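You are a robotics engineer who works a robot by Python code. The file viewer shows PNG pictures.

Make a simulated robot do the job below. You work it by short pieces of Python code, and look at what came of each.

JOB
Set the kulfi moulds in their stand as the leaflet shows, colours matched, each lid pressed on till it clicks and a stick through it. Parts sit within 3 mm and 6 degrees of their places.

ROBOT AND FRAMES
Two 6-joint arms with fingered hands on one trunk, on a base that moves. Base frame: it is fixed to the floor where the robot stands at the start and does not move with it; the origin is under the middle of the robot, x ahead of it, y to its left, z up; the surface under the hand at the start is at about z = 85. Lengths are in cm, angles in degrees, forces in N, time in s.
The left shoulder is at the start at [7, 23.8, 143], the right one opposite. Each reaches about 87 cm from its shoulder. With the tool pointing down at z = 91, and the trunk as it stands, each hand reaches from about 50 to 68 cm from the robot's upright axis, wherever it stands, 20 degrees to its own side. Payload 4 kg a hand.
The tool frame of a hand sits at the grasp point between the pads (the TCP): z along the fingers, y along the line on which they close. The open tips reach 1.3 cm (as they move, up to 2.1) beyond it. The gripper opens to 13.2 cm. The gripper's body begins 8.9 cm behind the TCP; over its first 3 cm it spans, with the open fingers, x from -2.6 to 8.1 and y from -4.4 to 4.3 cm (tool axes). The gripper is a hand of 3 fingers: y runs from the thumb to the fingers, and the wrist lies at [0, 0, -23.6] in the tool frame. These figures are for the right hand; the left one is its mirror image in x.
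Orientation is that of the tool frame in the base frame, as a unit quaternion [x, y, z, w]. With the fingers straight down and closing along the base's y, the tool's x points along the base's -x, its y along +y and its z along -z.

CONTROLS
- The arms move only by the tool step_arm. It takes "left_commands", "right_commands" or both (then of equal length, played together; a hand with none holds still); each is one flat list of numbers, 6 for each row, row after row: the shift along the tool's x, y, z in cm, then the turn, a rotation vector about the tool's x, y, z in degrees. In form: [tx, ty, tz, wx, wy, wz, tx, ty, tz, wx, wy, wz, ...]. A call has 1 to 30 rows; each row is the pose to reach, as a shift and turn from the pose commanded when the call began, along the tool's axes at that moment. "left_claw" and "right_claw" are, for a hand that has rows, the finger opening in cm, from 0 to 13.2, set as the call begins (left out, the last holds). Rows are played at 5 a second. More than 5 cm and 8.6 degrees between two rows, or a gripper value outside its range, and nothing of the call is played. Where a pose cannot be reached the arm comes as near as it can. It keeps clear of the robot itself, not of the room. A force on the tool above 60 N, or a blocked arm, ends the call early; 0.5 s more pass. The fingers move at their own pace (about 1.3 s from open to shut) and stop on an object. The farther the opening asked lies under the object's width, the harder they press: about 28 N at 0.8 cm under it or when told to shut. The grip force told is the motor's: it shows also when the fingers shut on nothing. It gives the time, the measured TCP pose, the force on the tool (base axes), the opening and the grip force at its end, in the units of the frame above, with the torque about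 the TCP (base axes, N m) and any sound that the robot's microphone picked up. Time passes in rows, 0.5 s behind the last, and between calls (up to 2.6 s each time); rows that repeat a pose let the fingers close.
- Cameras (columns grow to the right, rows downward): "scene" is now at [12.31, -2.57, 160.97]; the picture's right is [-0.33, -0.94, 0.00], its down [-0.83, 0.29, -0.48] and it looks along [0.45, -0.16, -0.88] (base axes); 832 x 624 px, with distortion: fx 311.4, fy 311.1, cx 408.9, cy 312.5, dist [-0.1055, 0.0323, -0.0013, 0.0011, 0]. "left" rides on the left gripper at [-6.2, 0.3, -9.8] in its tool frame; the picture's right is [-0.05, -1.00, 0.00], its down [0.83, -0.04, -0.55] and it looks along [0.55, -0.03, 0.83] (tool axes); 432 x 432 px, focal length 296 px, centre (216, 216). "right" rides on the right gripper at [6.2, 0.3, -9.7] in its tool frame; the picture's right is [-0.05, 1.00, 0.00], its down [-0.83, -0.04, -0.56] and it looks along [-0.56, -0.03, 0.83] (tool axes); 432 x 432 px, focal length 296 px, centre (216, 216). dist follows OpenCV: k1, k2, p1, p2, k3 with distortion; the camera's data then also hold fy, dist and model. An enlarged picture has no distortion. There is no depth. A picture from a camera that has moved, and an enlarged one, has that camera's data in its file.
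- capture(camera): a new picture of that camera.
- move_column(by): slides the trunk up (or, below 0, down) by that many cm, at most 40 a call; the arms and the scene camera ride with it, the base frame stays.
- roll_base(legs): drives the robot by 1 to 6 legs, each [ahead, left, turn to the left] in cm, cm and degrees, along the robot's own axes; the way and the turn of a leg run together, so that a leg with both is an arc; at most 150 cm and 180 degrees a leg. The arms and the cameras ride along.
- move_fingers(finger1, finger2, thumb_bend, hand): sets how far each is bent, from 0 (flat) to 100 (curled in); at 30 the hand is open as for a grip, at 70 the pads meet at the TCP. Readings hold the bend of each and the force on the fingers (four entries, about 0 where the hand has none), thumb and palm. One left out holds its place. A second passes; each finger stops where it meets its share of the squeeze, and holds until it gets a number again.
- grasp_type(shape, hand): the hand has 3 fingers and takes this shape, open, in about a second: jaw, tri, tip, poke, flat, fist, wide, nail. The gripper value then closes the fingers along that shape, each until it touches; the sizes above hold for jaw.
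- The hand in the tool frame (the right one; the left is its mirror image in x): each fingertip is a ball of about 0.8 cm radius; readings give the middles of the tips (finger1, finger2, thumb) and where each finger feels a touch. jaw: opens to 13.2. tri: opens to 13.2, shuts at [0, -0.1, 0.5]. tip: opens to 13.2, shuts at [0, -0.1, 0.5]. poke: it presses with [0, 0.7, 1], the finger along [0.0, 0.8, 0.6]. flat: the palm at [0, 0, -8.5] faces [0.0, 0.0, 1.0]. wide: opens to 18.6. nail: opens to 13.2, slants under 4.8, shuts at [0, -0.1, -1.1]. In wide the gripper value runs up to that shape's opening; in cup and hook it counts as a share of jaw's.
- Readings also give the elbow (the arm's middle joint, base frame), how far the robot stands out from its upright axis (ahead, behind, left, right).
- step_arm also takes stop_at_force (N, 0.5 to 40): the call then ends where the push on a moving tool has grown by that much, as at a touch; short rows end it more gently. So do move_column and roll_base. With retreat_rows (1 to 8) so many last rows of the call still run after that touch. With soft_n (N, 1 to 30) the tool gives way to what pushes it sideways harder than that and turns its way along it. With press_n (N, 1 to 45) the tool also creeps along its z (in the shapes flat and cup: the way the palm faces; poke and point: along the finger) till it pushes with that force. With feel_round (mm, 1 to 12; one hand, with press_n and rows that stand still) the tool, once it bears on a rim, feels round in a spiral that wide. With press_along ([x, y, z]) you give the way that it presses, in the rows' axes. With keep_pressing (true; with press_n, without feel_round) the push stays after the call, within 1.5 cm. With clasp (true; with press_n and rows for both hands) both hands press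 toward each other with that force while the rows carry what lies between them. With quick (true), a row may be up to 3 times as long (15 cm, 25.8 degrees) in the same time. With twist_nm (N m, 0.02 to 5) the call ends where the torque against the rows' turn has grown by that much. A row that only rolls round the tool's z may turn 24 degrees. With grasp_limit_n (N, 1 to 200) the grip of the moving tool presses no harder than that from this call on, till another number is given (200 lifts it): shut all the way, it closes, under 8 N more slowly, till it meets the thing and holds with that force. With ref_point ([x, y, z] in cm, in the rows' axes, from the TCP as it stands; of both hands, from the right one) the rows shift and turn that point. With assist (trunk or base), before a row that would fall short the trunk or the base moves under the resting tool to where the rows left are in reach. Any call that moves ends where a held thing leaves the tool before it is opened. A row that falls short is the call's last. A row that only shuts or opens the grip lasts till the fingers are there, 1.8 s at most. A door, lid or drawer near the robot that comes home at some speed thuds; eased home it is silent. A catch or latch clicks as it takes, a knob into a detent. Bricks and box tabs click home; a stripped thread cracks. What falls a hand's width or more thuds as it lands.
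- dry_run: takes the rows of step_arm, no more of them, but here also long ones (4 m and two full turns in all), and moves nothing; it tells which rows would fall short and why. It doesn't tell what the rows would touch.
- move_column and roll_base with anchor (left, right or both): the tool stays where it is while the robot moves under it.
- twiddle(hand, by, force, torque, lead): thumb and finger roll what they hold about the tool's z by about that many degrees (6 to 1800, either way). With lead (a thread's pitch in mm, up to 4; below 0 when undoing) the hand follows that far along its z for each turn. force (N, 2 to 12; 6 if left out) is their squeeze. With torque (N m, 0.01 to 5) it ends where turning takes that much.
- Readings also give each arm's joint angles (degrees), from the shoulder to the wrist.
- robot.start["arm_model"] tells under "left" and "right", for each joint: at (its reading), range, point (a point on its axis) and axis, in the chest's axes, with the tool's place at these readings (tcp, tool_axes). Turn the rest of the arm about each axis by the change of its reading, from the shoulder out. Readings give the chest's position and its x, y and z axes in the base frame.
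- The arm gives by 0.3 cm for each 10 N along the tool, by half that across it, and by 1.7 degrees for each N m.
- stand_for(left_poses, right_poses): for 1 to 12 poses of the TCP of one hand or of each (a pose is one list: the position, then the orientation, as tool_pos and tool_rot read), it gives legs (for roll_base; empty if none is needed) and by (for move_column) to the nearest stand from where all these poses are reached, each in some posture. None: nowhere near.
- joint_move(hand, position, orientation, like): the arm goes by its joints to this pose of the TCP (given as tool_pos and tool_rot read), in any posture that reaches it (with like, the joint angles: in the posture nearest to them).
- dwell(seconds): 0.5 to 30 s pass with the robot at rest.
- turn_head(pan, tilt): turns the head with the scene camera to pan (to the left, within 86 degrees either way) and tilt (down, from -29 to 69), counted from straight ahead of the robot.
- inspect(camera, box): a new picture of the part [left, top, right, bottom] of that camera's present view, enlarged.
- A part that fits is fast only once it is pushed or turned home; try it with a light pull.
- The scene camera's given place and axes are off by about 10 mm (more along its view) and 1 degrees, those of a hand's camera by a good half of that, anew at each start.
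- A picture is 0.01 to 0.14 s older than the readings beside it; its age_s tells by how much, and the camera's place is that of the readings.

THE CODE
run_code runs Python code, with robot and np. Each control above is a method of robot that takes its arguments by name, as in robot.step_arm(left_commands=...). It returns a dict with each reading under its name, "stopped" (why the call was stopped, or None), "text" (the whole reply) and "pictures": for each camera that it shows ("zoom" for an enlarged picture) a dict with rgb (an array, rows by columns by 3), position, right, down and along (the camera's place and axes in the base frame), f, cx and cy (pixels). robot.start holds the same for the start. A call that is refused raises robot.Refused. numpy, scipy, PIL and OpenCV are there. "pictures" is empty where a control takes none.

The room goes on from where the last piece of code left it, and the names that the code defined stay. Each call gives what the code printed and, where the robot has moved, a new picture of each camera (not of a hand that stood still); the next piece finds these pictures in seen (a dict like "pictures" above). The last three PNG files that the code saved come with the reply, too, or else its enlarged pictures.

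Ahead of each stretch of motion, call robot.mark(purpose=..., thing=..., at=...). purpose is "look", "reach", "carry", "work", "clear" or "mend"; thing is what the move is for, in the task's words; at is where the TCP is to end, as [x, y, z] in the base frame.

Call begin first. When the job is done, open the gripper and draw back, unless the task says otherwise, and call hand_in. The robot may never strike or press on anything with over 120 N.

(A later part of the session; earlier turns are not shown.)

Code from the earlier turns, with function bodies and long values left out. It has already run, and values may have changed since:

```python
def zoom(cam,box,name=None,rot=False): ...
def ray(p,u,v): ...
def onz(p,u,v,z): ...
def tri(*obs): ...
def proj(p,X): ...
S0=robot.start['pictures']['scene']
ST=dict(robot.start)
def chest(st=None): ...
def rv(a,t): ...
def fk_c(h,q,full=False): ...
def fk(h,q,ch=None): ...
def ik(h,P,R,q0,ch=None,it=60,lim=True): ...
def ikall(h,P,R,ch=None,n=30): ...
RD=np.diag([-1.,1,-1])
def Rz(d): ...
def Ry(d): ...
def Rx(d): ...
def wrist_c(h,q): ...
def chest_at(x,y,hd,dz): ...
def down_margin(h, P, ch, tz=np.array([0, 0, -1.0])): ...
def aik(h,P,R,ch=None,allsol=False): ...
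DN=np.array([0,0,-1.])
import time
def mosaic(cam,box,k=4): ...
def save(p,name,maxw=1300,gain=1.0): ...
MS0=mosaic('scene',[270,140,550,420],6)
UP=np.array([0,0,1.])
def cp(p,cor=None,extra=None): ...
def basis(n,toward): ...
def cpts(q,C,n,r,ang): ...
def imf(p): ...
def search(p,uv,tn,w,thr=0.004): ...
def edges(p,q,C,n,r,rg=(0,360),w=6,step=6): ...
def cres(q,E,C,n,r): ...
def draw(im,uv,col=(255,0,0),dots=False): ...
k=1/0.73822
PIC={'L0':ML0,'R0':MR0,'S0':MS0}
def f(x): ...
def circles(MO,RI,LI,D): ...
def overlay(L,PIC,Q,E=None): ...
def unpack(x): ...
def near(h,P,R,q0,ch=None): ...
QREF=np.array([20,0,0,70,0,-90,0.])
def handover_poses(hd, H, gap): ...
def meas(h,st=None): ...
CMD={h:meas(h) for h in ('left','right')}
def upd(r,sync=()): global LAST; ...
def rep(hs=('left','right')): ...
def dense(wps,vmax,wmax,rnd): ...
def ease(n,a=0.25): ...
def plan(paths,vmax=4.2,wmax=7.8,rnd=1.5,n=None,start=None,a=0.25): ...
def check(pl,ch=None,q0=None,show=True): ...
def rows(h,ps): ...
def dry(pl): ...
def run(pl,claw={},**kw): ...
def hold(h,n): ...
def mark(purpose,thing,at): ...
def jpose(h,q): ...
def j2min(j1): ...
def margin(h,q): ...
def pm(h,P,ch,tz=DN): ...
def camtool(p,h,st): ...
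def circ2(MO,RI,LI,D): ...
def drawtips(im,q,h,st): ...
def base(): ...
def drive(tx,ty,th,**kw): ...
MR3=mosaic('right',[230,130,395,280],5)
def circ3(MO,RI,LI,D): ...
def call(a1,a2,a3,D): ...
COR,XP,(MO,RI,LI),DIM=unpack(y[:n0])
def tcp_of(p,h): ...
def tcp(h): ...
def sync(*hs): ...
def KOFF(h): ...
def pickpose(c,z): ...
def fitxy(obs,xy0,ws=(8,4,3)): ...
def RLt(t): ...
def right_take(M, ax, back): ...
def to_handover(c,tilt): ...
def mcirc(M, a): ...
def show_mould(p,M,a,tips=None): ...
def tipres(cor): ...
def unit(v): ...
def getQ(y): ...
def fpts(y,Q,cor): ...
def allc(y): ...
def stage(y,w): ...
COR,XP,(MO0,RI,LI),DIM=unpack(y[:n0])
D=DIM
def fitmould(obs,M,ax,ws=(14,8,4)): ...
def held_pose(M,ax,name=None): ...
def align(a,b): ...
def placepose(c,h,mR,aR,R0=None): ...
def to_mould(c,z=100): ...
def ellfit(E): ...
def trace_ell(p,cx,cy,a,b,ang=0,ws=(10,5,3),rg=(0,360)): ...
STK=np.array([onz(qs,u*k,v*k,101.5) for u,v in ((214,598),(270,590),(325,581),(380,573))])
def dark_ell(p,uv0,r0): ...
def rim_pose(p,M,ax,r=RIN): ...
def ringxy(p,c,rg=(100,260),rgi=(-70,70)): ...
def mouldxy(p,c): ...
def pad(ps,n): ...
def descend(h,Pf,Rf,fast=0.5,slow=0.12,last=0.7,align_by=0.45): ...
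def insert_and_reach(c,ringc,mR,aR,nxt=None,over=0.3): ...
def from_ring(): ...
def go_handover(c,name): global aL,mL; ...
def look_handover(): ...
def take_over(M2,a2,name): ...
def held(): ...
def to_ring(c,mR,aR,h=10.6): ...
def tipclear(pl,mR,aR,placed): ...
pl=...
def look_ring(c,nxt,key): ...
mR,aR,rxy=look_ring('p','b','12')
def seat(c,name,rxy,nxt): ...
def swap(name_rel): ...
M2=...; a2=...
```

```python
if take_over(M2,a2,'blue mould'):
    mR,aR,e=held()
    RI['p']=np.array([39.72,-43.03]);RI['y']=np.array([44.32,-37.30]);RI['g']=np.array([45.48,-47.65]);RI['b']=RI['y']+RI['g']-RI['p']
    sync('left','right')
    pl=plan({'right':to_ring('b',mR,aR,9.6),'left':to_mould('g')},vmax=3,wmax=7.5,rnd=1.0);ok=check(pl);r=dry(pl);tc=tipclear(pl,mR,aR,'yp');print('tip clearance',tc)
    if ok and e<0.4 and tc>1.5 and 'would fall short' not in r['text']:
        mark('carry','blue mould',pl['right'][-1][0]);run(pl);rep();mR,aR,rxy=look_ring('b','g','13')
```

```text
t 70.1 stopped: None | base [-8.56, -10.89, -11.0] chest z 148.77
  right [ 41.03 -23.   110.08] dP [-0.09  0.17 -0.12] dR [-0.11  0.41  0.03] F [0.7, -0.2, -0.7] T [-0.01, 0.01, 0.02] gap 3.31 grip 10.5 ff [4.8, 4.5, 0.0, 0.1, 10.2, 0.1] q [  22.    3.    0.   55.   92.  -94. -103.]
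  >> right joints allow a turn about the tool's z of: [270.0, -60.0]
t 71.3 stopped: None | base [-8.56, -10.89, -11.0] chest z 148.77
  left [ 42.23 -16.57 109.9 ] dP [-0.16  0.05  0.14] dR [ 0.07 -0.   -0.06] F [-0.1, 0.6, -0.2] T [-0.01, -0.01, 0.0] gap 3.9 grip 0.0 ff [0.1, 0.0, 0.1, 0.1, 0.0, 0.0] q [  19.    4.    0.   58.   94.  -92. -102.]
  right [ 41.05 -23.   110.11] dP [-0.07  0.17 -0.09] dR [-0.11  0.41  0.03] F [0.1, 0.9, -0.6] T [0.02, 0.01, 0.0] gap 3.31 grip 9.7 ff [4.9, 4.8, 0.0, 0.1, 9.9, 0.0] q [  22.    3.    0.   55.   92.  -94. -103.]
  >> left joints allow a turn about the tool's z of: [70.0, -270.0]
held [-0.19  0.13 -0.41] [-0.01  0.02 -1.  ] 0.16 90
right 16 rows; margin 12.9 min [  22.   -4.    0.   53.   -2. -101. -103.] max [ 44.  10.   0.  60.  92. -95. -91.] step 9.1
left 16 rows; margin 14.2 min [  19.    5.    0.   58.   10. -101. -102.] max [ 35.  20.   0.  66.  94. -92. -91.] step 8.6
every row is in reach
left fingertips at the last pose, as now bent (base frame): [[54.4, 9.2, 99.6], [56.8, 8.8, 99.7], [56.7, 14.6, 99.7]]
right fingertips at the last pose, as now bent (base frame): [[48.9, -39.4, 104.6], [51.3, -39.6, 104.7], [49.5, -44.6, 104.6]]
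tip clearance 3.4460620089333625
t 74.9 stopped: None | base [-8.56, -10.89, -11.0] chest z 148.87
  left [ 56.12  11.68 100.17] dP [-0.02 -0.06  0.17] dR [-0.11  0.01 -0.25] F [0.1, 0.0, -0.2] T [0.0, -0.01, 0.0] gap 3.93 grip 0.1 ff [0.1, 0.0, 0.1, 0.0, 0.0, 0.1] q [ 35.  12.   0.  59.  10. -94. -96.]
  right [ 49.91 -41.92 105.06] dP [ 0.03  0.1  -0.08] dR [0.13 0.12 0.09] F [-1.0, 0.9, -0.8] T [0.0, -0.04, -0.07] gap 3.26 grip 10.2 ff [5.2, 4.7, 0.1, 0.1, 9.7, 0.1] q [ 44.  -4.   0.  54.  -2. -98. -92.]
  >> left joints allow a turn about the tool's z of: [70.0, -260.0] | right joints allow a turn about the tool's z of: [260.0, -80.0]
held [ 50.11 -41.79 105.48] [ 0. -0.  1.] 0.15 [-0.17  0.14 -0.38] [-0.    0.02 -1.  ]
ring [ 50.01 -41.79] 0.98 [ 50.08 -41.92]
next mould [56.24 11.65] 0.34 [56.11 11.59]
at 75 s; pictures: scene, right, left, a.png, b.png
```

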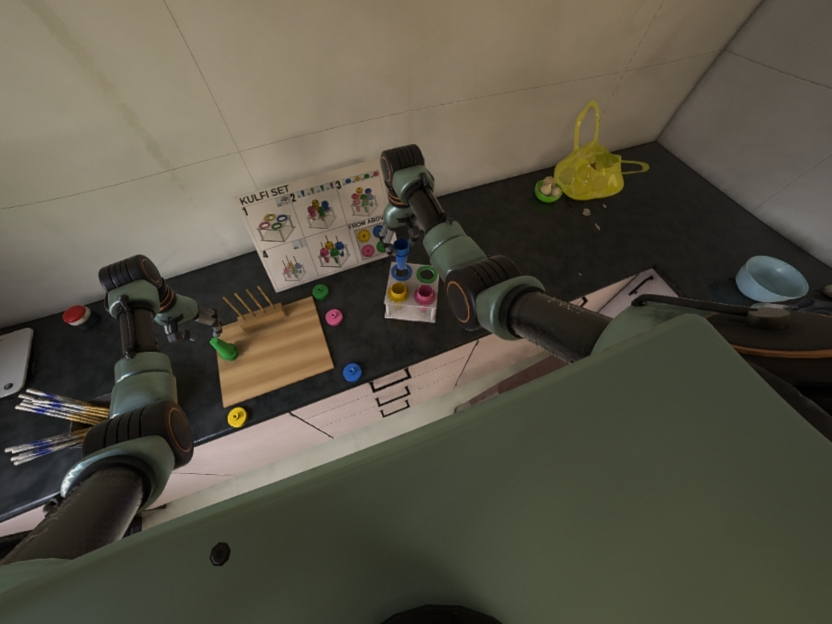

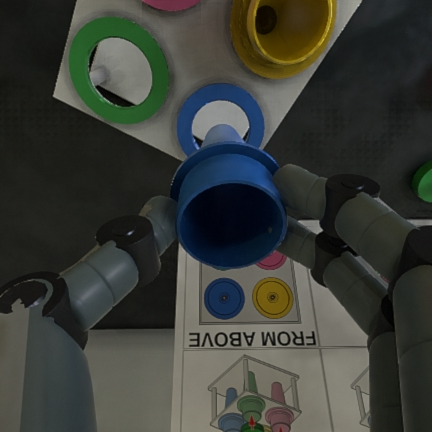

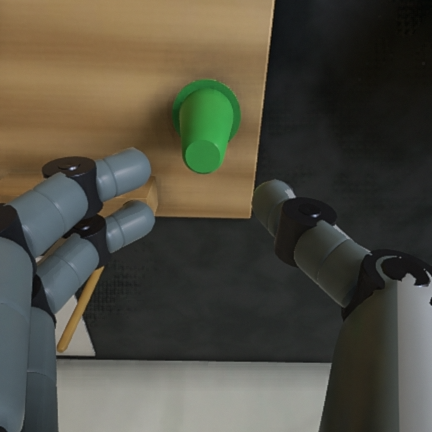

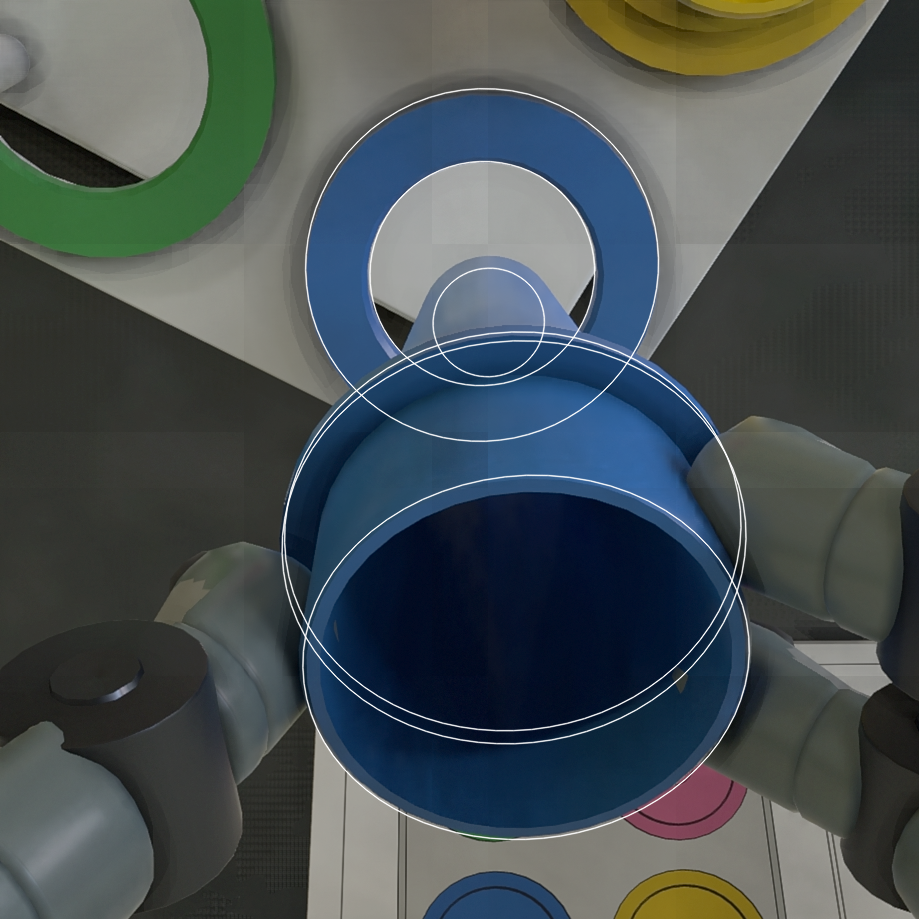

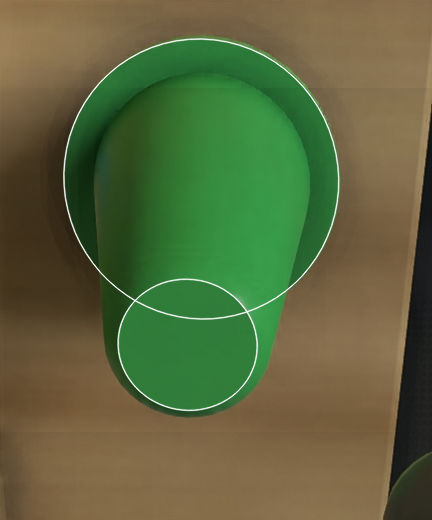

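```python
pz=mosaic('right',[225,0,345,90],6);save(pz,'c.png',gain=1.8);PIC['R13y']=pz
seat('b','blue mould',rxy+[0.1,-0.02],'g')
```

```text
right 25 rows; margin 12.8 min [ 44.  -4.   0.  21.  -2. -96. -92.] max [ 51.  -3.   0.  52.  -1. -72. -92.] step 2.5
left 25 rows; margin 22.5 min [ 35.  11.   0.  40.   8. -92. -98.] max [ 38.  12.   0.  57.  10. -79. -97.] step 1.8
t 79.9 stopped: stopped in row 22 (right hand): the force on the tool changed by as much as was asked; the commanded pose now lies on the row's line, as far along as the tool got | base [-8.57, -10.89, -11.0] chest z 148.72
  left [56.19 11.84 93.13] dP [0. 0. 0.] dR [0. 0. 0.] F [0.2, 0.3, -0.3] T [0.01, 0.02, 0.0] gap 3.93 grip 0.1 ff [0.0, 0.0, 0.0, 0.1, 0.1, 0.1] q [ 38.  11.   0.  41.   9. -79. -98.]
  right [ 49.86 -42.01  95.68] dP [0. 0. 0.] dR [0. 0. 0.] F [-1.3, 0.3, 0.5] T [0.02, 0.0, 0.0] gap 3.26 grip 9.9 ff [5.4, 4.6, 0.1, 0.0, 9.7, 0.0] q [ 49.  -4.   0.  27.  -1. -76. -92.]
  >> left joints allow a turn about the tool's z of: [70.0, -270.0] | right joints allow a turn about the tool's z of: [260.0, -80.0] | stopped in row 22 (right hand): the force on the tool changed by as much as was asked; the commanded pose now lies on the row's line, as far along as the tool got
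held [ 50.22 -41.97  96.1 ] [-0. -0.  1.] 0.16 [-0.17  0.14 -0.38] [-0.01  0.02 -1.  ]
next in tool [56.08 11.65] 0.51 [-0.09  0.14  0.5 ]
at 80 s; pictures: scene, right, left, c.png, a.png, b.png
```

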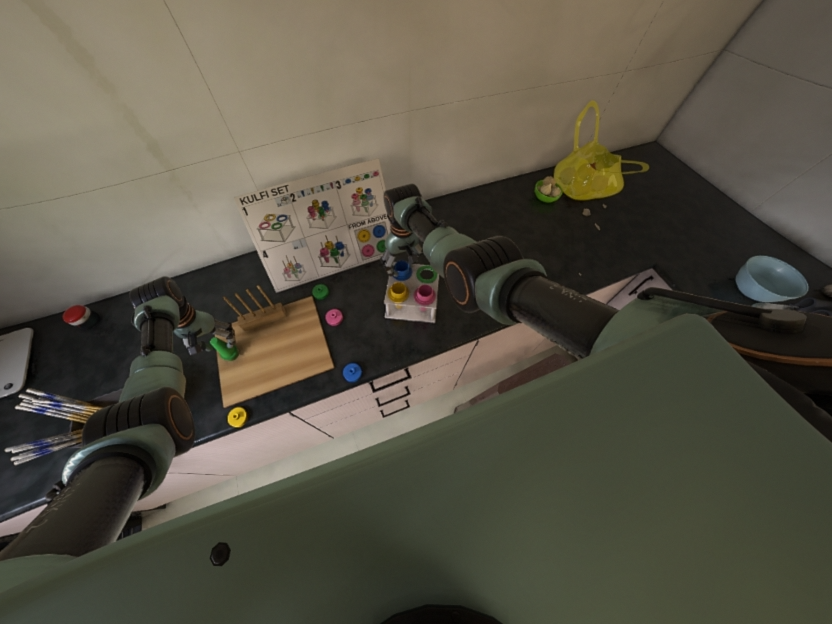

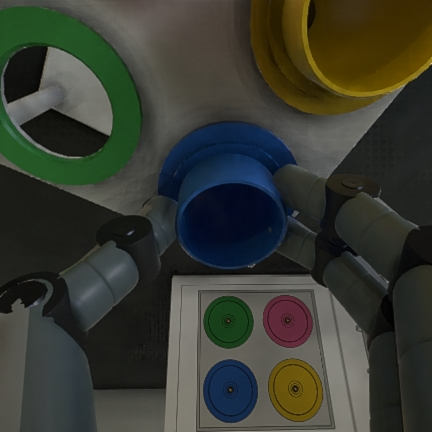

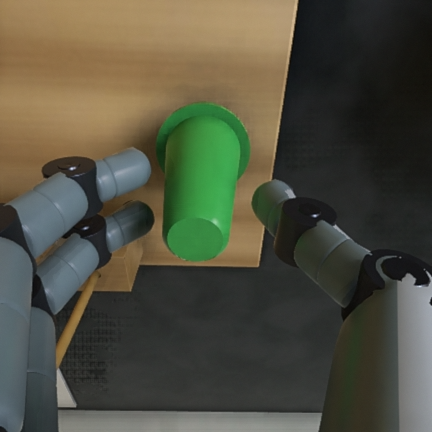

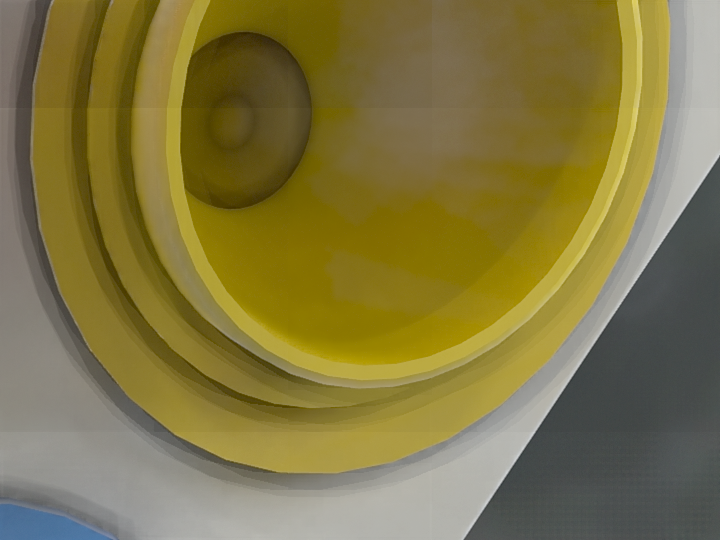

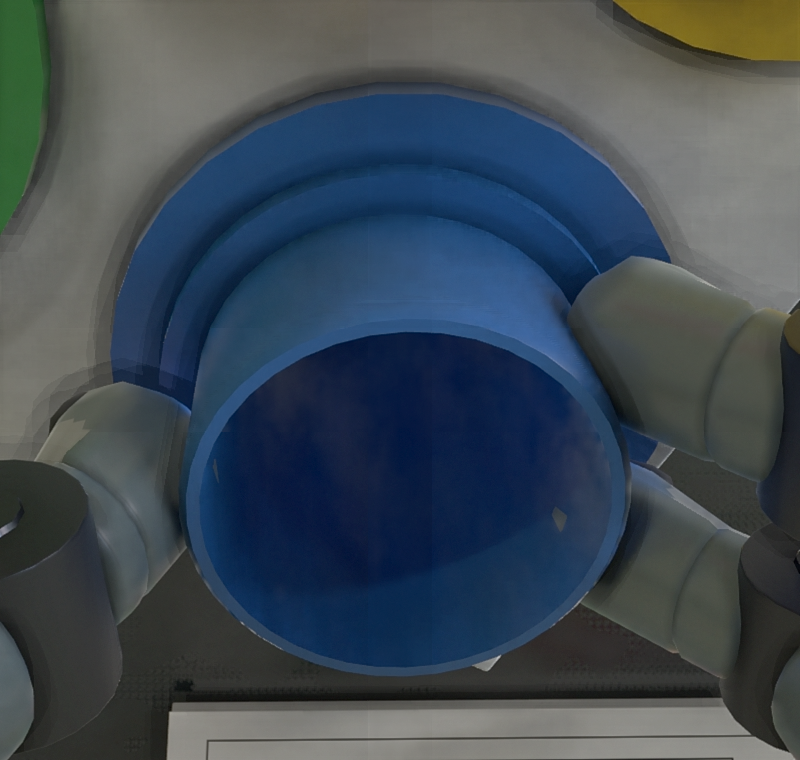

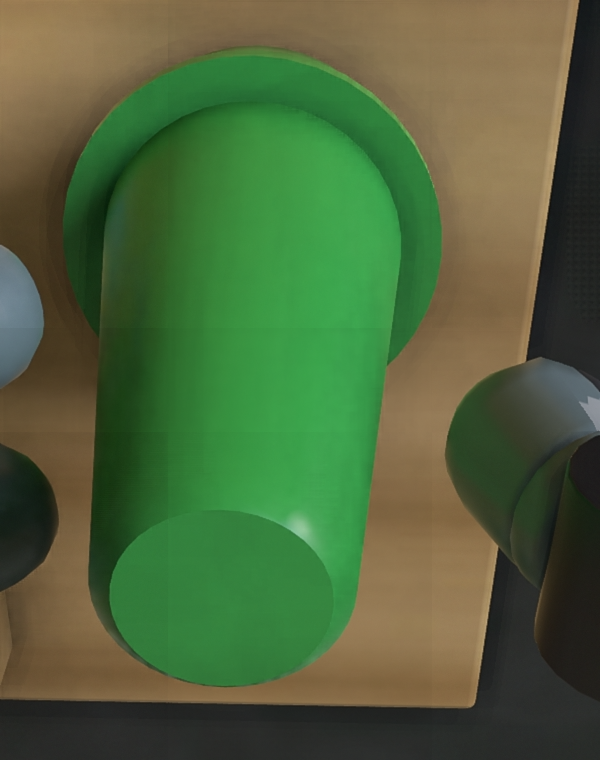

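```python
if swap('blue mould') and go_handover('g','green mould'):M1,a1,M2,a2=look_handover()
```

```text
t 82.3 stopped: None | base [-8.56, -10.89, -11.0] chest z 148.72
  left [56.16 11.82 93.18] dP [-0.03  0.05 -0.  ] dR [-0.12  0.04  0.02] F [1.0, 0.2, -0.4] T [0.01, 0.0, 0.01] gap 1.91 grip 6.8 ff [4.0, 1.6, 0.1, 0.0, 5.6, 0.0] q [ 37.  11.   0.  42.   9. -80. -98.]
  right [ 49.84 -41.97  95.7 ] dP [-0.2   0.12 -0.01] dR [ 0.04  0.05 -0.09] F [0.5, -0.4, -0.3] T [-0.02, -0.01, 0.0] gap 5.32 grip 0.1 ff [0.1, 0.0, 0.1, 0.0, 0.0, 0.0] q [ 47.  -4.   0.  30.  -1. -77. -92.]
  >> left joints allow a turn about the tool's z of: [70.0, -270.0] | right joints allow a turn about the tool's z of: [260.0, -80.0]
left 17 rows; margin 14.3 min [  19.    4.    0.   44.    9.  -99. -102.] max [ 37.  16.   0.  69.  94. -81. -90.] step 8.1
right 17 rows; margin 14.3 min [  20.   -3.    0.   32.   -1.  -98. -103.] max [ 47.  10.   0.  64.  96. -78. -91.] step 8.6
min distance mouth-right TCP 3.2509844662809466
t 86.7 stopped: None | base [-8.57, -10.89, -11.0] chest z 148.81
  left [ 42.23 -16.51 109.92] dP [-0.14 -0.07  0.06] dR [-0.06 -0.04  0.05] F [0.9, 0.2, -0.2] T [0.04, 0.01, -0.02] gap 1.94 grip 8.0 ff [5.0, 2.3, 0.1, 0.1, 7.0, 0.0] q [  19.    4.    0.   58.   94.  -92. -103.]
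  right [ 40.39 -26.68 110.04] dP [0.11 0.11 0.12] dR [-0.31  0.11 -0.11] F [0.1, 0.7, 0.2] T [0.0, 0.01, 0.05] gap 5.3 grip 0.1 ff [0.0, 0.0, 0.0, 0.0, 0.0, 0.0] q [  20.    7.    0.   58.   95.  -94. -102.]
  >> left joints allow a turn about the tool's z of: [70.0, -270.0] | right joints allow a turn about the tool's z of: [270.0, -70.0]
nominal [ 40.94 -23.65 109.95] [-0.19 -0.98 -0.  ] 
left [ 40.93 -23.68 109.87] [-0.18 -0.98 -0.01] 0.21 
right [ 41.29 -23.58 109.85] [-0.17 -0.99 -0.01] 0.13 90
at 87 s; pictures: scene, right, left, a.png
```

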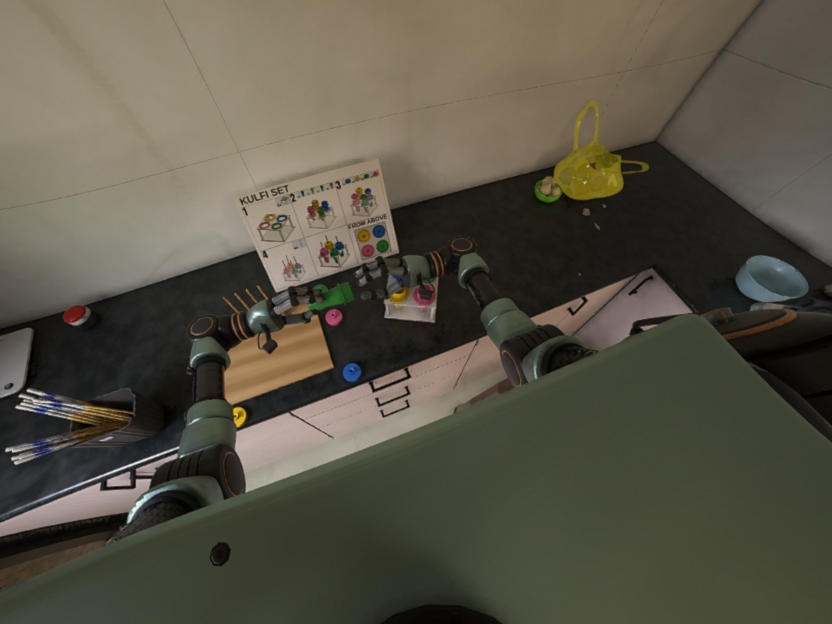

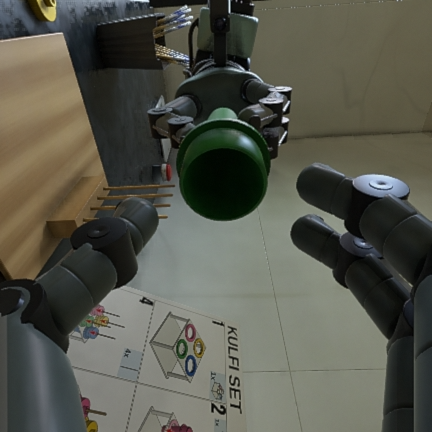

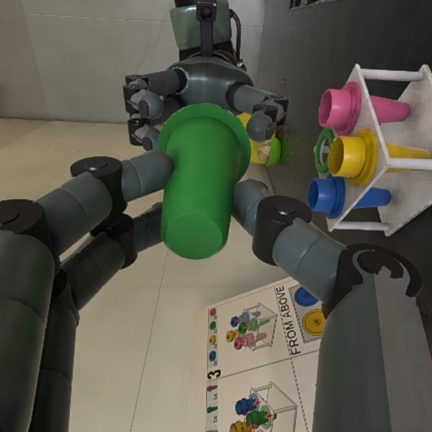

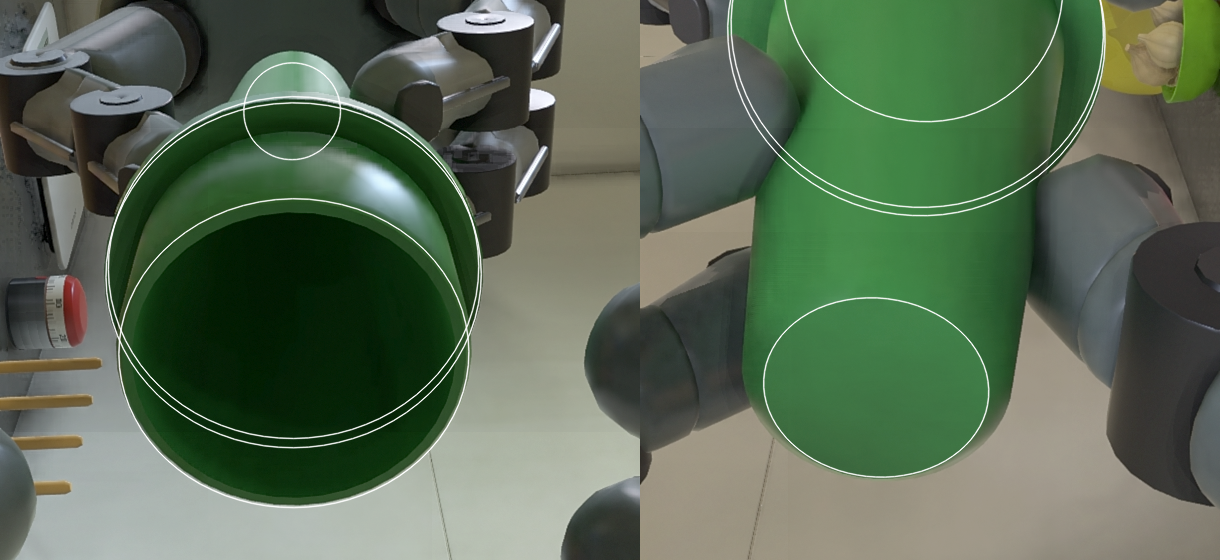

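```python
qn=dict(seen['scene']);
for n,(u,v) in dict(box1=(456,407),box2=(555,356),door=(570,342),door2=(652,267),door3=(690,310)).items():print(n,onz(qn,u,v,0),onz(qn,u,v,30),onz(qn,u,v,85))
def hz(yaw,pitch):return Rz(yaw)@np.array([np.cos(np.radians(pitch)),0,-np.sin(np.radians(pitch))])
def evalstand(h,x_,y_,hd,dz,lids):
    ch=chest_at(x_,y_,hd,dz);m={}
    for c in 'ypgb':
        for z in (96,100):m[c+str(z)]=pm(h,np.r_[RI[c],z],ch)
        if min(m.values())<0:return None
    for c in lids:m['l'+c]=min(pm(h,np.r_[LI[c],86.3],ch),pm(h,np.r_[LI[c],90],ch))
    return m
for h,lids,hds,xs,ys in (('left','gpb',range(-70,-20,4),range(-12,3,3),range(-22,12,4)),('right','gpb',range(-20,40,4),range(-12,7,3),range(-14,30,4))):
    res=[]
    for dz in (5.85,2,-2,-6):
      for x_ in xs:
        for y_ in ys:
          if x_>0.15*y_+0.5:continue
          for hd in hds:
            m=evalstand(h,x_,y_,hd,dz,lids)
            if m:res.append((min(m.values()),x_,y_,hd,dz,m))
    res.sort(key=lambda r:-r[0]);print(h)
    for r in res[:7]:print(np.round(r[0],1),r[1:5],{k_:int(v) for k_,v in r[5].items()})
    for r in [r for r in res if r[4]>5][:3]:print('  hi',np.round(r[0],1),r[1:5],{k_:int(v) for k_,v in r[5].items()})
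print([round(pm('left',np.r_[LI['y'],z],chest()),1) for z in (86.3,92,98,102)])
```

```text
box1 [ 19.43 -54.21   0.  ] [ 16.49 -47.24  30.  ] [ 11.09 -34.46  85.  ]
box2 [  13.29 -120.02    0.  ] [  11.45 -101.21   30.  ] [  8.08 -66.74  85.  ]
door [  15.07 -134.12    0.  ] [  12.91 -112.78   30.  ] [  8.95 -73.66  85.  ]
door2 [  25.21 -227.94    0.  ] [  21.23 -189.73   30.  ] [  13.93 -119.68   85.  ]
door3 [ -11.48 -221.63    0.  ] [  -8.86 -184.56   30.  ] [  -4.07 -116.59   85.  ]
left
13.8 (-6, -2, -70, 5.85) {'y96': 20, 'y100': 13, 'p96': 17, 'p100': 14, 'g96': 14, 'g100': 19, 'b96': 19, 'b100': 20, 'lg': 15, 'lp': 30, 'lb': 28}
12.3 (-9, -10, -70, 5.85) {'y96': 22, 'y100': 16, 'p96': 18, 'p100': 12, 'g96': 24, 'g100': 17, 'b96': 25, 'b100': 19, 'lg': 14, 'lp': 17, 'lb': 23}
12.2 (-6, -6, -66, 5.85) {'y96': 18, 'y100': 12, 'p96': 14, 'p100': 12, 'g96': 18, 'g100': 20, 'b96': 22, 'b100': 18, 'lg': 17, 'lp': 30, 'lb': 28}
12.0 (-3, -2, -70, 5.85) {'y96': 18, 'y100': 11, 'p96': 13, 'p100': 12, 'g96': 17, 'g100': 20, 'b96': 23, 'b100': 18, 'lg': 20, 'lp': 32, 'lb': 22}
11.8 (-6, -6, -70, 5.85) {'y96': 19, 'y100': 13, 'p96': 18, 'p100': 11, 'g96': 21, 'g100': 18, 'b96': 24, 'b100': 18, 'lg': 18, 'lp': 24, 'lb': 29}
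11.8 (-9, -10, -66, 5.85) {'y96': 20, 'y100': 14, 'p96': 18, 'p100': 11, 'g96': 22, 'g100': 18, 'b96': 24, 'b100': 18, 'lg': 13, 'lp': 23, 'lb': 29}
11.8 (-9, -6, -70, 5.85) {'y96': 21, 'y100': 15, 'p96': 20, 'p100': 13, 'g96': 18, 'g100': 20, 'b96': 21, 'b100': 20, 'lg': 11, 'lp': 23, 'lb': 31}
  hi 13.8 (-6, -2, -70, 5.85) {'y96': 20, 'y100': 13, 'p96': 17, 'p100': 14, 'g96': 14, 'g100': 19, 'b96': 19, 'b100': 20, 'lg': 15, 'lp': 30, 'lb': 28}
  hi 12.3 (-9, -10, -70, 5.85) {'y96': 22, 'y100': 16, 'p96': 18, 'p100': 12, 'g96': 24, 'g100': 17, 'b96': 25, 'b100': 19, 'lg': 14, 'lp': 17, 'lb': 23}
  hi 12.2 (-6, -6, -66, 5.85) {'y96': 18, 'y100': 12, 'p96': 14, 'p100': 12, 'g96': 18, 'g100': 20, 'b96': 22, 'b100': 18, 'lg': 17, 'lp': 30, 'lb': 28}
right
6.2 (3, 18, -8, -6) {'y96': 11, 'y100': 7, 'p96': 16, 'p100': 12, 'g96': 18, 'g100': 13, 'b96': 15, 'b100': 10, 'lg': 9, 'lp': 10, 'lb': 6}
4.8 (3, 18, -4, -2) {'y96': 21, 'y100': 17, 'p96': 11, 'p100': 4, 'g96': 19, 'g100': 19, 'b96': 21, 'b100': 16, 'lg': 7, 'lp': 16, 'lb': 16}
4.4 (0, 14, -4, -6) {'y96': 11, 'y100': 6, 'p96': 14, 'p100': 9, 'g96': 17, 'g100': 12, 'b96': 14, 'b100': 9, 'lg': 6, 'lp': 10, 'lb': 4}
4.2 (3, 22, -8, -6) {'y96': 14, 'y100': 9, 'p96': 16, 'p100': 13, 'g96': 12, 'g100': 15, 'b96': 15, 'b100': 14, 'lg': 4, 'lp': 12, 'lb': 11}
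3.9 (0, 6, 0, -2) {'y96': 14, 'y100': 9, 'p96': 14, 'p100': 6, 'g96': 21, 'g100': 17, 'b96': 15, 'b100': 10, 'lg': 8, 'lp': 11, 'lb': 3}
3.3 (0, 10, -4, -6) {'y96': 8, 'y100': 3, 'p96': 16, 'p100': 11, 'g96': 15, 'g100': 10, 'b96': 11, 'b100': 6, 'lg': 9, 'lp': 9, 'lb': 3}
2.6 (-3, 6, 0, -6) {'y96': 7, 'y100': 2, 'p96': 16, 'p100': 11, 'g96': 15, 'g100': 10, 'b96': 11, 'b100': 5, 'lg': 2, 'lp': 10, 'lb': 3}
  hi -99 (-12, -14, -4, 5.85) {'y96': 8, 'y100': 7, 'p96': 12, 'p100': 12, 'g96': 17, 'g100': 21, 'b96': 2, 'b100': 12, 'lg': -99, 'lp': -99, 'lb': -20}
  hi -99 (-12, -14, 0, 5.85) {'y96': 11, 'y100': 11, 'p96': 17, 'p100': 12, 'g96': 20, 'g100': 19, 'b96': 11, 'b100': 16, 'lg': -99, 'lp': -99, 'lb': -18}
  hi -99 (-12, -14, 4, 5.85) {'y96': 15, 'y100': 14, 'p96': 18, 'p100': 12, 'g96': 23, 'g100': 18, 'b96': 15, 'b100': 20, 'lg': -99, 'lp': -99, 'lb': -15}
[np.float64(26.1), np.float64(24.7), np.float64(15.5), np.float64(9.7)]
at 87 s; pictures: none, as the robot has not moved
```

```python
print('chop',tri((S0,112,332),(qn,22,392)),tri((S0,98,385),(qn,8,450)),[onz(qn,u,v,85) for u,v in ((160,398),(165,428))],[onz(qn,u,v,100) for u,v in ((130,389),(133,425))])
print('leaflet top',tri((cp(MS0),1019*k,51*k),(qn,377,159)),tri((cp(MS0),318*k,135*k),(qn,236,200)))
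print('box',tri((qn,456,407),(dict(MR3,f=296.2,cx=216,cy=216),208,20)))
def RH(yaw,pitch):
    # left hand level, camera (tool -x) up
    z=hz(yaw,pitch);y_=np.cross(z,DN);y_/=np.linalg.norm(y_);return np.c_[np.cross(y_,z),y_,z]
def RLd(yaw):return Rz(yaw)@Rz(180)@RD
print(RH(-45,12))
for st_ in [(-7,-8,-58),(-6,-6,-62),(-6,-6,-66),(-8.5,-10.9,-62),(-5,-8,-56)]:
    ch=chest_at(*st_,5.85);print(st_);out=[]
    def t(n,P,R):
        q=near('left',np.array(P)-ch[1]@[0.3,0,-0.2],R,QREF,ch);print('  ',n,None if q is None else (np.round(q).astype(int).tolist(),round(margin('left',q))))
    for c in 'ypg':t('lid on '+c,np.r_[RI[c],100],RLd(-6.4))
    t('lid g',np.r_[LI['g'],86.4],RLd(-35));t('lid p',np.r_[LI['p'],86.4],RLd(-50));t('lid b',np.r_[LI['b'],86.4],RLd(-10));t('lid b hi',np.r_[LI['b'],95],RLd(-10))
    t('s1',[62.5,3.8,99.6],RH(-48,12));t('s1 hi',[62.5,3.8,106],RH(-48,12));t('s4',[60.9,-5.1,99.6],RH(-48,12))
    for c in 'pb':
        for z in (100,112):t('st '+c,np.r_[RI[c],z],RH(-42,12))
```

```text
chop (array([ 57.57,  48.91, 104.95]), [0.1, 0.1]) (array([ 47.74,  53.46, 101.79]), [0.23, 0.23]) [array([53.15, 34.82, 85.  ]), array([44.19, 35.08, 85.  ])] [array([ 49.75,  31.77, 100.  ]), array([ 40.87,  32.24, 100.  ])]
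leaflet top (array([ 69.51, -45.19, 117.04]), [0.11, 0.11]) (array([ 76.74,  -8.97, 115.81]), [0.66, 0.66])
box (array([ 17.93, -51.43,  12.53]), [0.3, 0.3])
[[-0.15  0.71  0.69]
 [ 0.15  0.71 -0.69]
 [-0.98  0.   -0.21]]
(-7, -8, -58)
   lid on y ([20, 6, 0, 83, 6, -102, -39], 13)
   lid on p ([24, -4, 0, 76, -3, -101, -38], 8)
   lid on g ([40, 0, 0, 51, 0, -91, -38], 16)
   lid g ([24, 30, 0, 38, 29, -68, -92], 36)
   lid p ([2, 27, 0, 73, 28, -76, -90], 37)
   lid b ([-23, 13, 0, 103, 12, -79, -39], 23)
   lid b hi ([-26, 20, 0, 120, 18, -92, -32], 23)
   s1 ([-45, 48, 0, 60, -140, -53, -68], 21)
   s1 hi ([-66, 64, 0, 78, -112, -58, -81], 0)
   s4 ([-42, 46, 0, 74, 47, 41, 99], 24)
   st p ([-12, -14, 0, 84, 57, 18, 23], -4)
   st p ([-18, -22, 0, 110, -55, -15, 125], -12)
   st b ([-5, 1, 0, 79, -102, -16, -163], 9)
   st b ([-9, 1, 0, 105, -41, -24, 132], 11)
(-6, -6, -62)
   lid on y ([18, 9, 0, 84, 9, -103, -35], 12)
   lid on p ([24, -1, 0, 77, -1, -101, -34], 10)
   lid on g ([39, 2, 0, 53, 2, -92, -36], 18)
   lid g ([18, 32, 0, 45, 33, -69, -87], 42)
   lid p ([-2, 29, 0, 75, 30, -75, -85], 39)
   lid b ([-25, 14, 0, 104, 13, -79, -35], 24)
   lid b hi ([-27, 21, 0, 121, 18, -91, -28], 23)
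   s1 ([-50, 47, 0, 64, -133, -54, -73], 16)
   s1 hi ([-71, 63, 0, 81, -106, -62, -85], -5)
   s4 ([-47, 46, 0, 77, -125, -43, -88], 19)
   st p ([-12, -13, 0, 84, 63, 21, 20], -3)
   st p ([-17, -21, 0, 110, -64, -18, 136], -11)
   st b ([-6, 2, 0, 80, -98, -19, -165], 7)
   st b ([-10, 2, 0, 106, -46, -27, 140], 12)
(-6, -6, -66)
   lid on y ([14, 15, 0, 88, 15, -103, -31], 12)
   lid on p ([20, 4, 0, 82, 4, -102, -31], 13)
   lid on g ([34, 7, 0, 60, 6, -95, -34], 20)
   lid g ([11, 37, 0, 49, 39, -68, -84], 47)
   lid p ([-8, 34, 0, 78, 36, -72, -81], 43)
   lid b ([-29, 18, 0, 105, 16, -76, -29], 28)
   lid b hi ([-33, 28, 0, 122, 23, -87, -19], 22)
   s1 ([-53, 46, 0, 61, -129, -58, -73], 13)
   s1 hi ([-74, 60, 0, 79, -105, -65, -83], -8)
   s4 ([-51, 46, 0, 76, -120, -48, -88], 15)
   st p ([-14, -10, 0, 86, -111, -24, -163], 0)
   st p ([-19, -16, 0, 112, -66, -23, 143], -6)
   st b ([-9, 5, 0, 82, -93, -23, -166], 6)
   st b ([-13, 8, 0, 108, -49, -31, 149], 18)
(-8.5, -10.9, -62)
   lid on y ([13, 18, 0, 90, 17, -103, -34], 12)
   lid on p ([18, 6, 0, 86, 6, -103, -35], 12)
   lid on g ([32, 8, 0, 64, 7, -96, -38], 19)
   lid g ([16, 37, 0, 41, 39, -66, -93], 39)
   lid p ([-7, 36, 0, 75, 38, -71, -88], 44)
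   lid b ([-31, 24, 0, 105, 21, -73, -32], 34)
   lid b hi ([-36, 38, 0, 122, 30, -80, -19], 22)
   s1 ([-45, 47, 0, 48, -142, -61, -61], 21)
   s1 hi ([-67, 60, 0, 68, -116, -63, -72], -1)
   s4 ([-47, 48, 0, 67, -131, -49, -77], 19)
   st p ([-18, -7, 0, 90, 69, 20, 20], 3)
   st p ([-23, -11, 0, 116, -56, -21, 137], -1)
   st b ([-11, 8, 0, 84, -94, -19, -162], 10)
   st b ([-16, 13, 0, 110, -44, -29, 149], 23)
(-5, -8, -56)
   lid on y ([19, 1, 0, 84, 1, -103, -41], 11)
   lid on p ([24, -8, 0, 77, -8, -100, -38], 3)
   lid on g ([39, -4, 0, 52, -3, -91, -38], 12)
   lid g ([21, 27, 0, 45, 27, -70, -89], 37)
   lid p ([1, 23, 0, 75, 24, -78, -90], 33)
   lid b ([-23, 8, 0, 103, 7, -80, -42], 18)
   lid b hi ([-25, 12, 0, 120, 11, -95, -38], 20)
   s1 ([-46, 48, 0, 65, -140, -51, -71], 20)
   s1 hi ([-66, 65, 0, 82, -111, -57, -84], 0)
   s4 ([-43, 45, 0, 78, 46, 39, 96], 23)
   st p ([-13, -18, 0, 83, 47, 17, 29], -8)
   st p ([-20, -29, 0, 109, -55, -10, 118], -19)
   st b ([-5, -4, 0, 79, 71, 15, 18], 6)
   st b ([-9, -6, 0, 105, -40, -22, 126], 4)
at 87 s; pictures: none, as the robot has not moved
```

```python
def qpos(P,R,ch):
    s=aik('left',np.array(P)-ch[1]@[0.3,0,-0.2],R,ch)
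    s=[q for q in s if q[5]>0];return s[0] if s else None
def sm(P,R,ch):
    q=qpos(P,R,ch)
    return -99 if q is None else min(margin('left',q),q[5]-18,70-q[1],(q[3]-15)/2)
out=[]
for st_ in [(-8.5,-10.9,h_) for h_ in (-54,-58,-62)]+[(-7,-8,-58),(-6,-6,-62),(-10,-14,-54),(-7,-12,-54)]:
    lm=evalstand('left',*st_,5.85,'gpb');lm=min(lm.values()) if lm else -99
    for dz in (5.85,0):
        ch=chest_at(*st_,dz)
        pk={yw:min(sm(np.r_[STK[i][:2],z],RH(yw,12),ch) for i in (0,3) for z in (99.6,105.5)) for yw in range(-100,-39,10)}
        pc={yw:min(sm(np.r_[RI[c],z],RH(yw,12),ch) for c in 'ypgb' for z in (100,112)) for yw in range(-130,-39,10)}
        print(st_,dz,'lids',round(lm),'pick',{a:int(b) for a,b in pk.items()},'place',{a:int(b) for a,b in pc.items()})
```

```text
(-8.5, -10.9, -54) 5.85 lids 6 pick {-100: -99, -90: -99, -80: -99, -70: -99, -60: 7, -50: 8, -40: 6} place {-130: -99, -120: -99, -110: -99, -100: -6, -90: -1, -80: 0, -70: -6, -60: -10, -50: -12, -40: -12}
(-8.5, -10.9, -54) 0 lids 6 pick {-100: -99, -90: -99, -80: -99, -70: -16, -60: -99, -50: -99, -40: -99} place {-130: -99, -120: -5, -110: -3, -100: -6, -90: -6, -80: -7, -70: -5, -60: -13, -50: -13, -40: -18}
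(-8.5, -10.9, -58) 5.85 lids 10 pick {-100: -99, -90: -99, -80: -99, -70: -99, -60: 5, -50: 5, -40: 0} place {-130: -99, -120: -99, -110: -5, -100: -7, -90: -3, -80: -8, -70: -13, -60: -12, -50: -9, -40: -7}
(-8.5, -10.9, -58) 0 lids 10 pick {-100: -99, -90: -99, -80: -99, -70: -99, -60: -99, -50: -99, -40: -99} place {-130: -99, -120: -7, -110: -5, -100: -3, -90: -7, -80: -16, -70: -10, -60: -15, -50: -10, -40: -13}
(-8.5, -10.9, -62) 5.85 lids 11 pick {-100: -99, -90: -99, -80: -99, -70: -99, -60: -99, -50: 1, -40: -2} place {-130: -99, -120: -99, -110: -7, -100: -5, -90: -1, -80: -10, -70: -14, -60: -13, -50: -6, -40: -3}
(-8.5, -10.9, -62) 0 lids 11 pick {-100: -99, -90: -99, -80: -99, -70: -99, -60: -99, -50: -99, -40: -99} place {-130: -99, -120: -6, -110: -6, -100: -6, -90: -11, -80: -15, -70: -13, -60: -13, -50: -6, -40: -7}
(-7, -8, -58) 5.85 lids 7 pick {-100: -99, -90: -99, -80: -99, -70: -99, -60: 7, -50: 3, -40: 0} place {-130: -99, -120: -99, -110: -7, -100: -6, -90: 0, -80: -4, -70: -7, -60: -13, -50: -10, -40: -13}
(-7, -8, -58) 0 lids 7 pick {-100: -99, -90: -99, -80: -11, -70: -99, -60: -99, -50: -99, -40: -99} place {-130: -99, -120: -4, -110: -3, -100: -7, -90: -5, -80: -7, -70: -9, -60: -14, -50: -10, -40: -20}
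(-6, -6, -62) 5.85 lids 10 pick {-100: -99, -90: -99, -80: -99, -70: 6, -60: 3, -50: -2, -40: -4} place {-130: -99, -120: -99, -110: -6, -100: -5, -90: -4, -80: -10, -70: -8, -60: -13, -50: -6, -40: -12}
(-6, -6, -62) 0 lids 10 pick {-100: -99, -90: -99, -80: -99, -70: -99, -60: -99, -50: -99, -40: -99} place {-130: -99, -120: -6, -110: -7, -100: -7, -90: -9, -80: -9, -70: -14, -60: -13, -50: -7, -40: -18}
(-10, -14, -54) 5.85 lids 4 pick {-100: -99, -90: -99, -80: -99, -70: -99, -60: -99, -50: 7, -40: 7} place {-130: -99, -120: -99, -110: -99, -100: -7, -90: -3, -80: -6, -70: -12, -60: -12, -50: -12, -40: -6}
(-10, -14, -54) 0 lids 4 pick {-100: -99, -90: -99, -80: -99, -70: -99, -60: -99, -50: -99, -40: -99} place {-130: -99, -120: -7, -110: -7, -100: -5, -90: -6, -80: -13, -70: -11, -60: -16, -50: -12, -40: -11}
(-7, -12, -54) 5.85 lids 4 pick {-100: -99, -90: -99, -80: -99, -70: -99, -60: 7, -50: 7, -40: 2} place {-130: -99, -120: -99, -110: -7, -100: -7, -90: -3, -80: -2, -70: -7, -60: -10, -50: -12, -40: -15}
(-7, -12, -54) 0 lids 4 pick {-100: -99, -90: -99, -80: -99, -70: -99, -60: -99, -50: -99, -40: -99} place {-130: -99, -120: -4, -110: -3, -100: -6, -90: -5, -80: -7, -70: -6, -60: -14, -50: -15, -40: -23}
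at 87 s; pictures: none, as the robot has not moved
```

```python
def RHh(h,yaw,pitch):
    R=RH(yaw,pitch);return R if h=='left' else R@Rz(180)
def qin(h,P,R,ch):
    s=[q for q in aik(h,np.array(P)-ch[1]@[0.3,0,-0.2],R,ch) if q[5]<0 and 10<q[4]<170];return s[0] if s else None
def sm(h,P,R,ch):
    q=qin(h,P,R,ch)
    return -99 if q is None else min(margin(h,q),-q[5]-18,70-q[1],(q[3]-15)/2)
t0=time.time()
for h,ypk,ypl,cands in (('right',(30,45,60,75),(20,35,50,65),[(x_,y_,hd) for x_ in (-9,-4,0) for y_ in (-11,-3,5,13) for hd in (-20,-10,0,10) if x_<=0.15*y_+0.5]),
                 ('left',(-50,-65,-80,-95),(-70,-85,-100,-115),[(x_,y_,hd) for x_ in (-9,-4) for y_ in (-22,-14,-6,2) for hd in (-55,-45,-35,-25) if x_<=0.15*y_+0.5])):
    res=[]
    for st_ in cands:
      for dz in (5.85,-2,-10):
        ch=chest_at(*st_,dz)
        pk={yw:min(sm(h,np.r_[STK[i][:2],z],RHh(h,yw,12),ch) for i,z in ((0,99.6),(0,105.5),(3,105.5))) for yw in ypk}
        if max(pk.values())<0:continue
        pc={yw:min(sm(h,np.r_[RI[c],z],RHh(h,yw,12),ch) for c,z in (('p',100),('p',112),('y',112),('g',112),('g',100),('b',100))) for yw in ypl}
        res.append((min(max(pk.values()),max(pc.values())),st_,dz,pk,pc))
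    res.sort(key=lambda r:-r[0]);print(h,time.time()-t0)
    for r in res[:6]+[r for r in res if r[2]>5][:3]:print(round(r[0]),r[1],r[2],'pick',{a:int(b) for a,b in r[3].items()},'place',{a:int(b) for a,b in r[4].items()})
```

```text
right 1.8058836460113525
1 (-4, 13, -20) -10 pick {30: -19, 45: -8, 60: 1, 75: -99} place {20: 11, 35: -99, 50: -99, 65: -99}
1 (-4, 5, -10) -2 pick {30: -16, 45: -8, 60: 1, 75: -99} place {20: -99, 35: 0, 50: -99, 65: -99}
-4 (-9, -3, 0) -10 pick {30: -16, 45: -6, 60: 3, 75: -99} place {20: -99, 35: -99, 50: -99, 65: -4}
-99 (-9, -11, 10) -2 pick {30: -12, 45: -3, 60: 5, 75: -99} place {20: -99, 35: -99, 50: -99, 65: -99}
-99 (-9, -11, 10) -10 pick {30: -99, 45: -6, 60: 3, 75: 6} place {20: -99, 35: -99, 50: -99, 65: -99}
-99 (-9, -3, 10) 5.85 pick {30: -4, 45: 2, 60: -99, 75: -99} place {20: -99, 35: -99, 50: -99, 65: -99}
-99 (-9, -3, 10) 5.85 pick {30: -4, 45: 2, 60: -99, 75: -99} place {20: -99, 35: -99, 50: -99, 65: -99}
-99 (-9, 5, 10) 5.85 pick {30: 0, 45: 9, 60: -99, 75: -99} place {20: -99, 35: -99, 50: -99, 65: -99}
-99 (-9, 13, 0) 5.85 pick {30: 6, 45: -99, 60: -99, 75: -99} place {20: -99, 35: -99, 50: -99, 65: -99}
left 3.007997512817383
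8 (-4, -22, -25) -2 pick {-50: -99, -65: 10, -80: -99, -95: -99} place {-70: -17, -85: -2, -100: 3, -115: 7}
8 (-4, -22, -25) -10 pick {-50: -99, -65: -99, -80: 8, -95: -99} place {-70: -28, -85: -5, -100: 2, -115: 7}
7 (-9, -22, -25) -10 pick {-50: -99, -65: 6, -80: -99, -95: -99} place {-70: -11, -85: 2, -100: 8, -115: 11}
6 (-9, -22, -25) -2 pick {-50: 5, -65: -99, -80: -99, -95: -99} place {-70: -6, -85: 3, -100: 8, -115: -99}
5 (-4, -22, -25) 5.85 pick {-50: 5, -65: -99, -80: -99, -95: -99} place {-70: -9, -85: 0, -100: 4, -115: -99}
4 (-4, -14, -35) -2 pick {-50: -99, -65: -99, -80: 4, -95: -99} place {-70: -19, -85: -2, -100: 6, -115: 10}
5 (-4, -22, -25) 5.85 pick {-50: 5, -65: -99, -80: -99, -95: -99} place {-70: -9, -85: 0, -100: 4, -115: -99}
0 (-4, -6, -45) 5.85 pick {-50: -99, -65: -99, -80: 0, -95: -99} place {-70: -9, -85: 2, -100: 9, -115: -99}
0 (-4, -14, -35) 5.85 pick {-50: -99, -65: 0, -80: -99, -95: -99} place {-70: -11, -85: 0, -100: 7, -115: -99}
at 87 s; pictures: none, as the robot has not moved
```

```python
def qneg(h,P,R,ch):
    s=[q for q in aik(h,np.array(P)-ch[1]@[0.3,0,-0.2],R,ch) if q[5]<0];return s[0] if s else None
def sm(h,P,R,ch):
    q=qneg(h,P,R,ch)
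    if q is None:return -99
    return min(margin(h,q),(-q[5]-15),70-q[1],(q[3]-15)/2,(140-abs(q[4]))/2)
t0=time.time();RES={}
RC={(h,yw):RHh(h,yw,14) for h in ('left','right') for yw in range(-130,91,10)}
for h,ypk,ypl,cands in (('right',(30,40,50,60),range(-60,61,20),[(x_,y_,hd) for x_ in (-22,-15,-9,-3) for y_ in (-11,-3,5,13) for hd in (-20,-10,0,10) if x_<=0.15*y_+0.5]),
                 ('left',(-50,-60,-70,-80),range(-130,-9,20),[(x_,y_,hd) for x_ in (-22,-15,-9,-3) for y_ in (-24,-17,-11,-3) for hd in (-60,-50,-40,-30,-20) if x_<=0.15*y_+0.5])):
    res=[]
    for st_ in cands:
      for dz in (-6,-13,-20,-27):
        ch=chest_at(*st_,dz)
        pk={yw:min(sm(h,np.r_[STK[i][:2],z],RC[h,yw],ch) for i,z in ((0,99.6),(0,105.5),(3,105.5),(3,99.6))) for yw in ypk}
        if max(pk.values())<3:continue
        pc={yw:min(sm(h,np.r_[RI[c],z],RC[h,yw],ch) for c,z in (('p',100),('p',112),('y',112),('g',112),('g',100),('b',100))) for yw in ypl}
        res.append((min(max(pk.values()),max(pc.values())),st_,dz,pk,pc))
    res.sort(key=lambda r:-r[0]);print(h,time.time()-t0);RES[h]=res
    for r in res[:10]:print(round(r[0]),r[1],r[2],'pick',{a:int(b) for a,b in r[3].items()},'place',{a:int(b) for a,b in r[4].items()})
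```

```text
right 2.8246231079101562
20 (-15, 13, 0) -20 pick {30: 9, 40: 15, 50: 19, 60: 12} place {-60: 19, -40: -99, -20: -99, 0: -99, 20: -99, 40: -99, 60: -99}
18 (-15, 13, 0) -27 pick {30: 10, 40: 16, 50: 21, 60: 17} place {-60: 18, -40: -99, -20: -99, 0: -99, 20: -99, 40: -99, 60: -99}
16 (-22, -3, 10) -27 pick {30: 8, 40: 13, 50: 16, 60: 4} place {-60: 16, -40: 16, -20: -99, 0: -99, 20: -99, 40: -99, 60: -99}
16 (-22, 13, 0) -27 pick {30: 15, 40: 15, 50: 2, 60: -99} place {-60: 26, -40: 22, -20: -99, 0: -99, 20: -99, 40: -99, 60: -99}
16 (-22, 5, 10) -20 pick {30: 15, 40: 20, 50: 14, 60: -99} place {-60: 15, -40: -8, -20: -99, 0: -99, 20: -99, 40: -99, 60: -99}
15 (-22, 13, 0) -20 pick {30: 14, 40: 10, 50: -99, 60: -99} place {-60: 17, -40: 23, -20: -99, 0: -99, 20: -99, 40: -99, 60: -99}
14 (-22, 5, 10) -27 pick {30: 16, 40: 21, 50: 18, 60: 8} place {-60: 13, -40: -99, -20: -99, 0: -99, 20: -99, 40: -99, 60: -99}
13 (-22, -3, 10) -20 pick {30: 8, 40: 13, 50: 10, 60: -99} place {-60: 13, -40: 16, -20: -99, 0: -99, 20: -99, 40: -99, 60: -99}
13 (-15, 5, 0) -20 pick {30: 0, 40: 5, 50: 11, 60: 13} place {-60: 8, -40: 13, -20: -99, 0: -99, 20: -99, 40: -99, 60: -99}
13 (-22, 5, 0) -27 pick {30: 7, 40: 12, 50: 1, 60: -99} place {-60: 14, -40: 24, -20: 9, 0: -99, 20: -99, 40: 3, 60: -99}
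left 5.198076009750366
13 (-22, -24, -20) -27 pick {-50: 13, -60: -99, -70: -99, -80: -99} place {-130: -99, -110: -99, -90: 16, -70: 5, -50: -13, -30: -41, -10: -62}
12 (-22, -11, -30) -20 pick {-50: 9, -60: 12, -70: -99, -80: -99} place {-130: -99, -110: -99, -90: 11, -70: 0, -50: -17, -30: -35, -10: -39}
12 (-22, -11, -30) -27 pick {-50: 4, -60: 11, -70: 8, -80: -99} place {-130: -99, -110: -99, -90: 14, -70: 1, -50: -17, -30: -33, -10: -38}
11 (-15, -24, -20) -27 pick {-50: 2, -60: 11, -70: 5, -80: -99} place {-130: -99, -110: 13, -90: 8, -70: -5, -50: -39, -30: -99, -10: -99}
10 (-15, -11, -30) -27 pick {-50: -99, -60: -99, -70: 0, -80: 10} place {-130: -99, -110: 12, -90: 4, -70: -13, -50: -41, -30: -99, -10: -75}
10 (-22, -17, -30) -20 pick {-50: 4, -60: 9, -70: -99, -80: -99} place {-130: -99, -110: -99, -90: 18, -70: 8, -50: -9, -30: -33, -10: -44}
9 (-9, -24, -20) -27 pick {-50: -99, -60: -15, -70: 4, -80: 10} place {-130: 0, -110: 8, -90: 0, -70: -22, -50: -99, -30: -99, -10: -99}
9 (-22, -17, -20) -27 pick {-50: 20, -60: 8, -70: -99, -80: -99} place {-130: -99, -110: -99, -90: 8, -70: -4, -50: -24, -30: -46, -10: -54}
8 (-15, -24, -20) -20 pick {-50: 7, -60: 11, -70: -99, -80: -99} place {-130: -99, -110: 8, -90: 7, -70: -5, -50: -38, -30: -99, -10: -99}
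8 (-22, -3, -40) -27 pick {-50: -99, -60: -99, -70: 0, -80: 8} place {-130: -99, -110: -99, -90: 17, -70: 7, -50: -9, -30: -22, -10: -23}
at 87 s; pictures: none, as the robot has not moved
```

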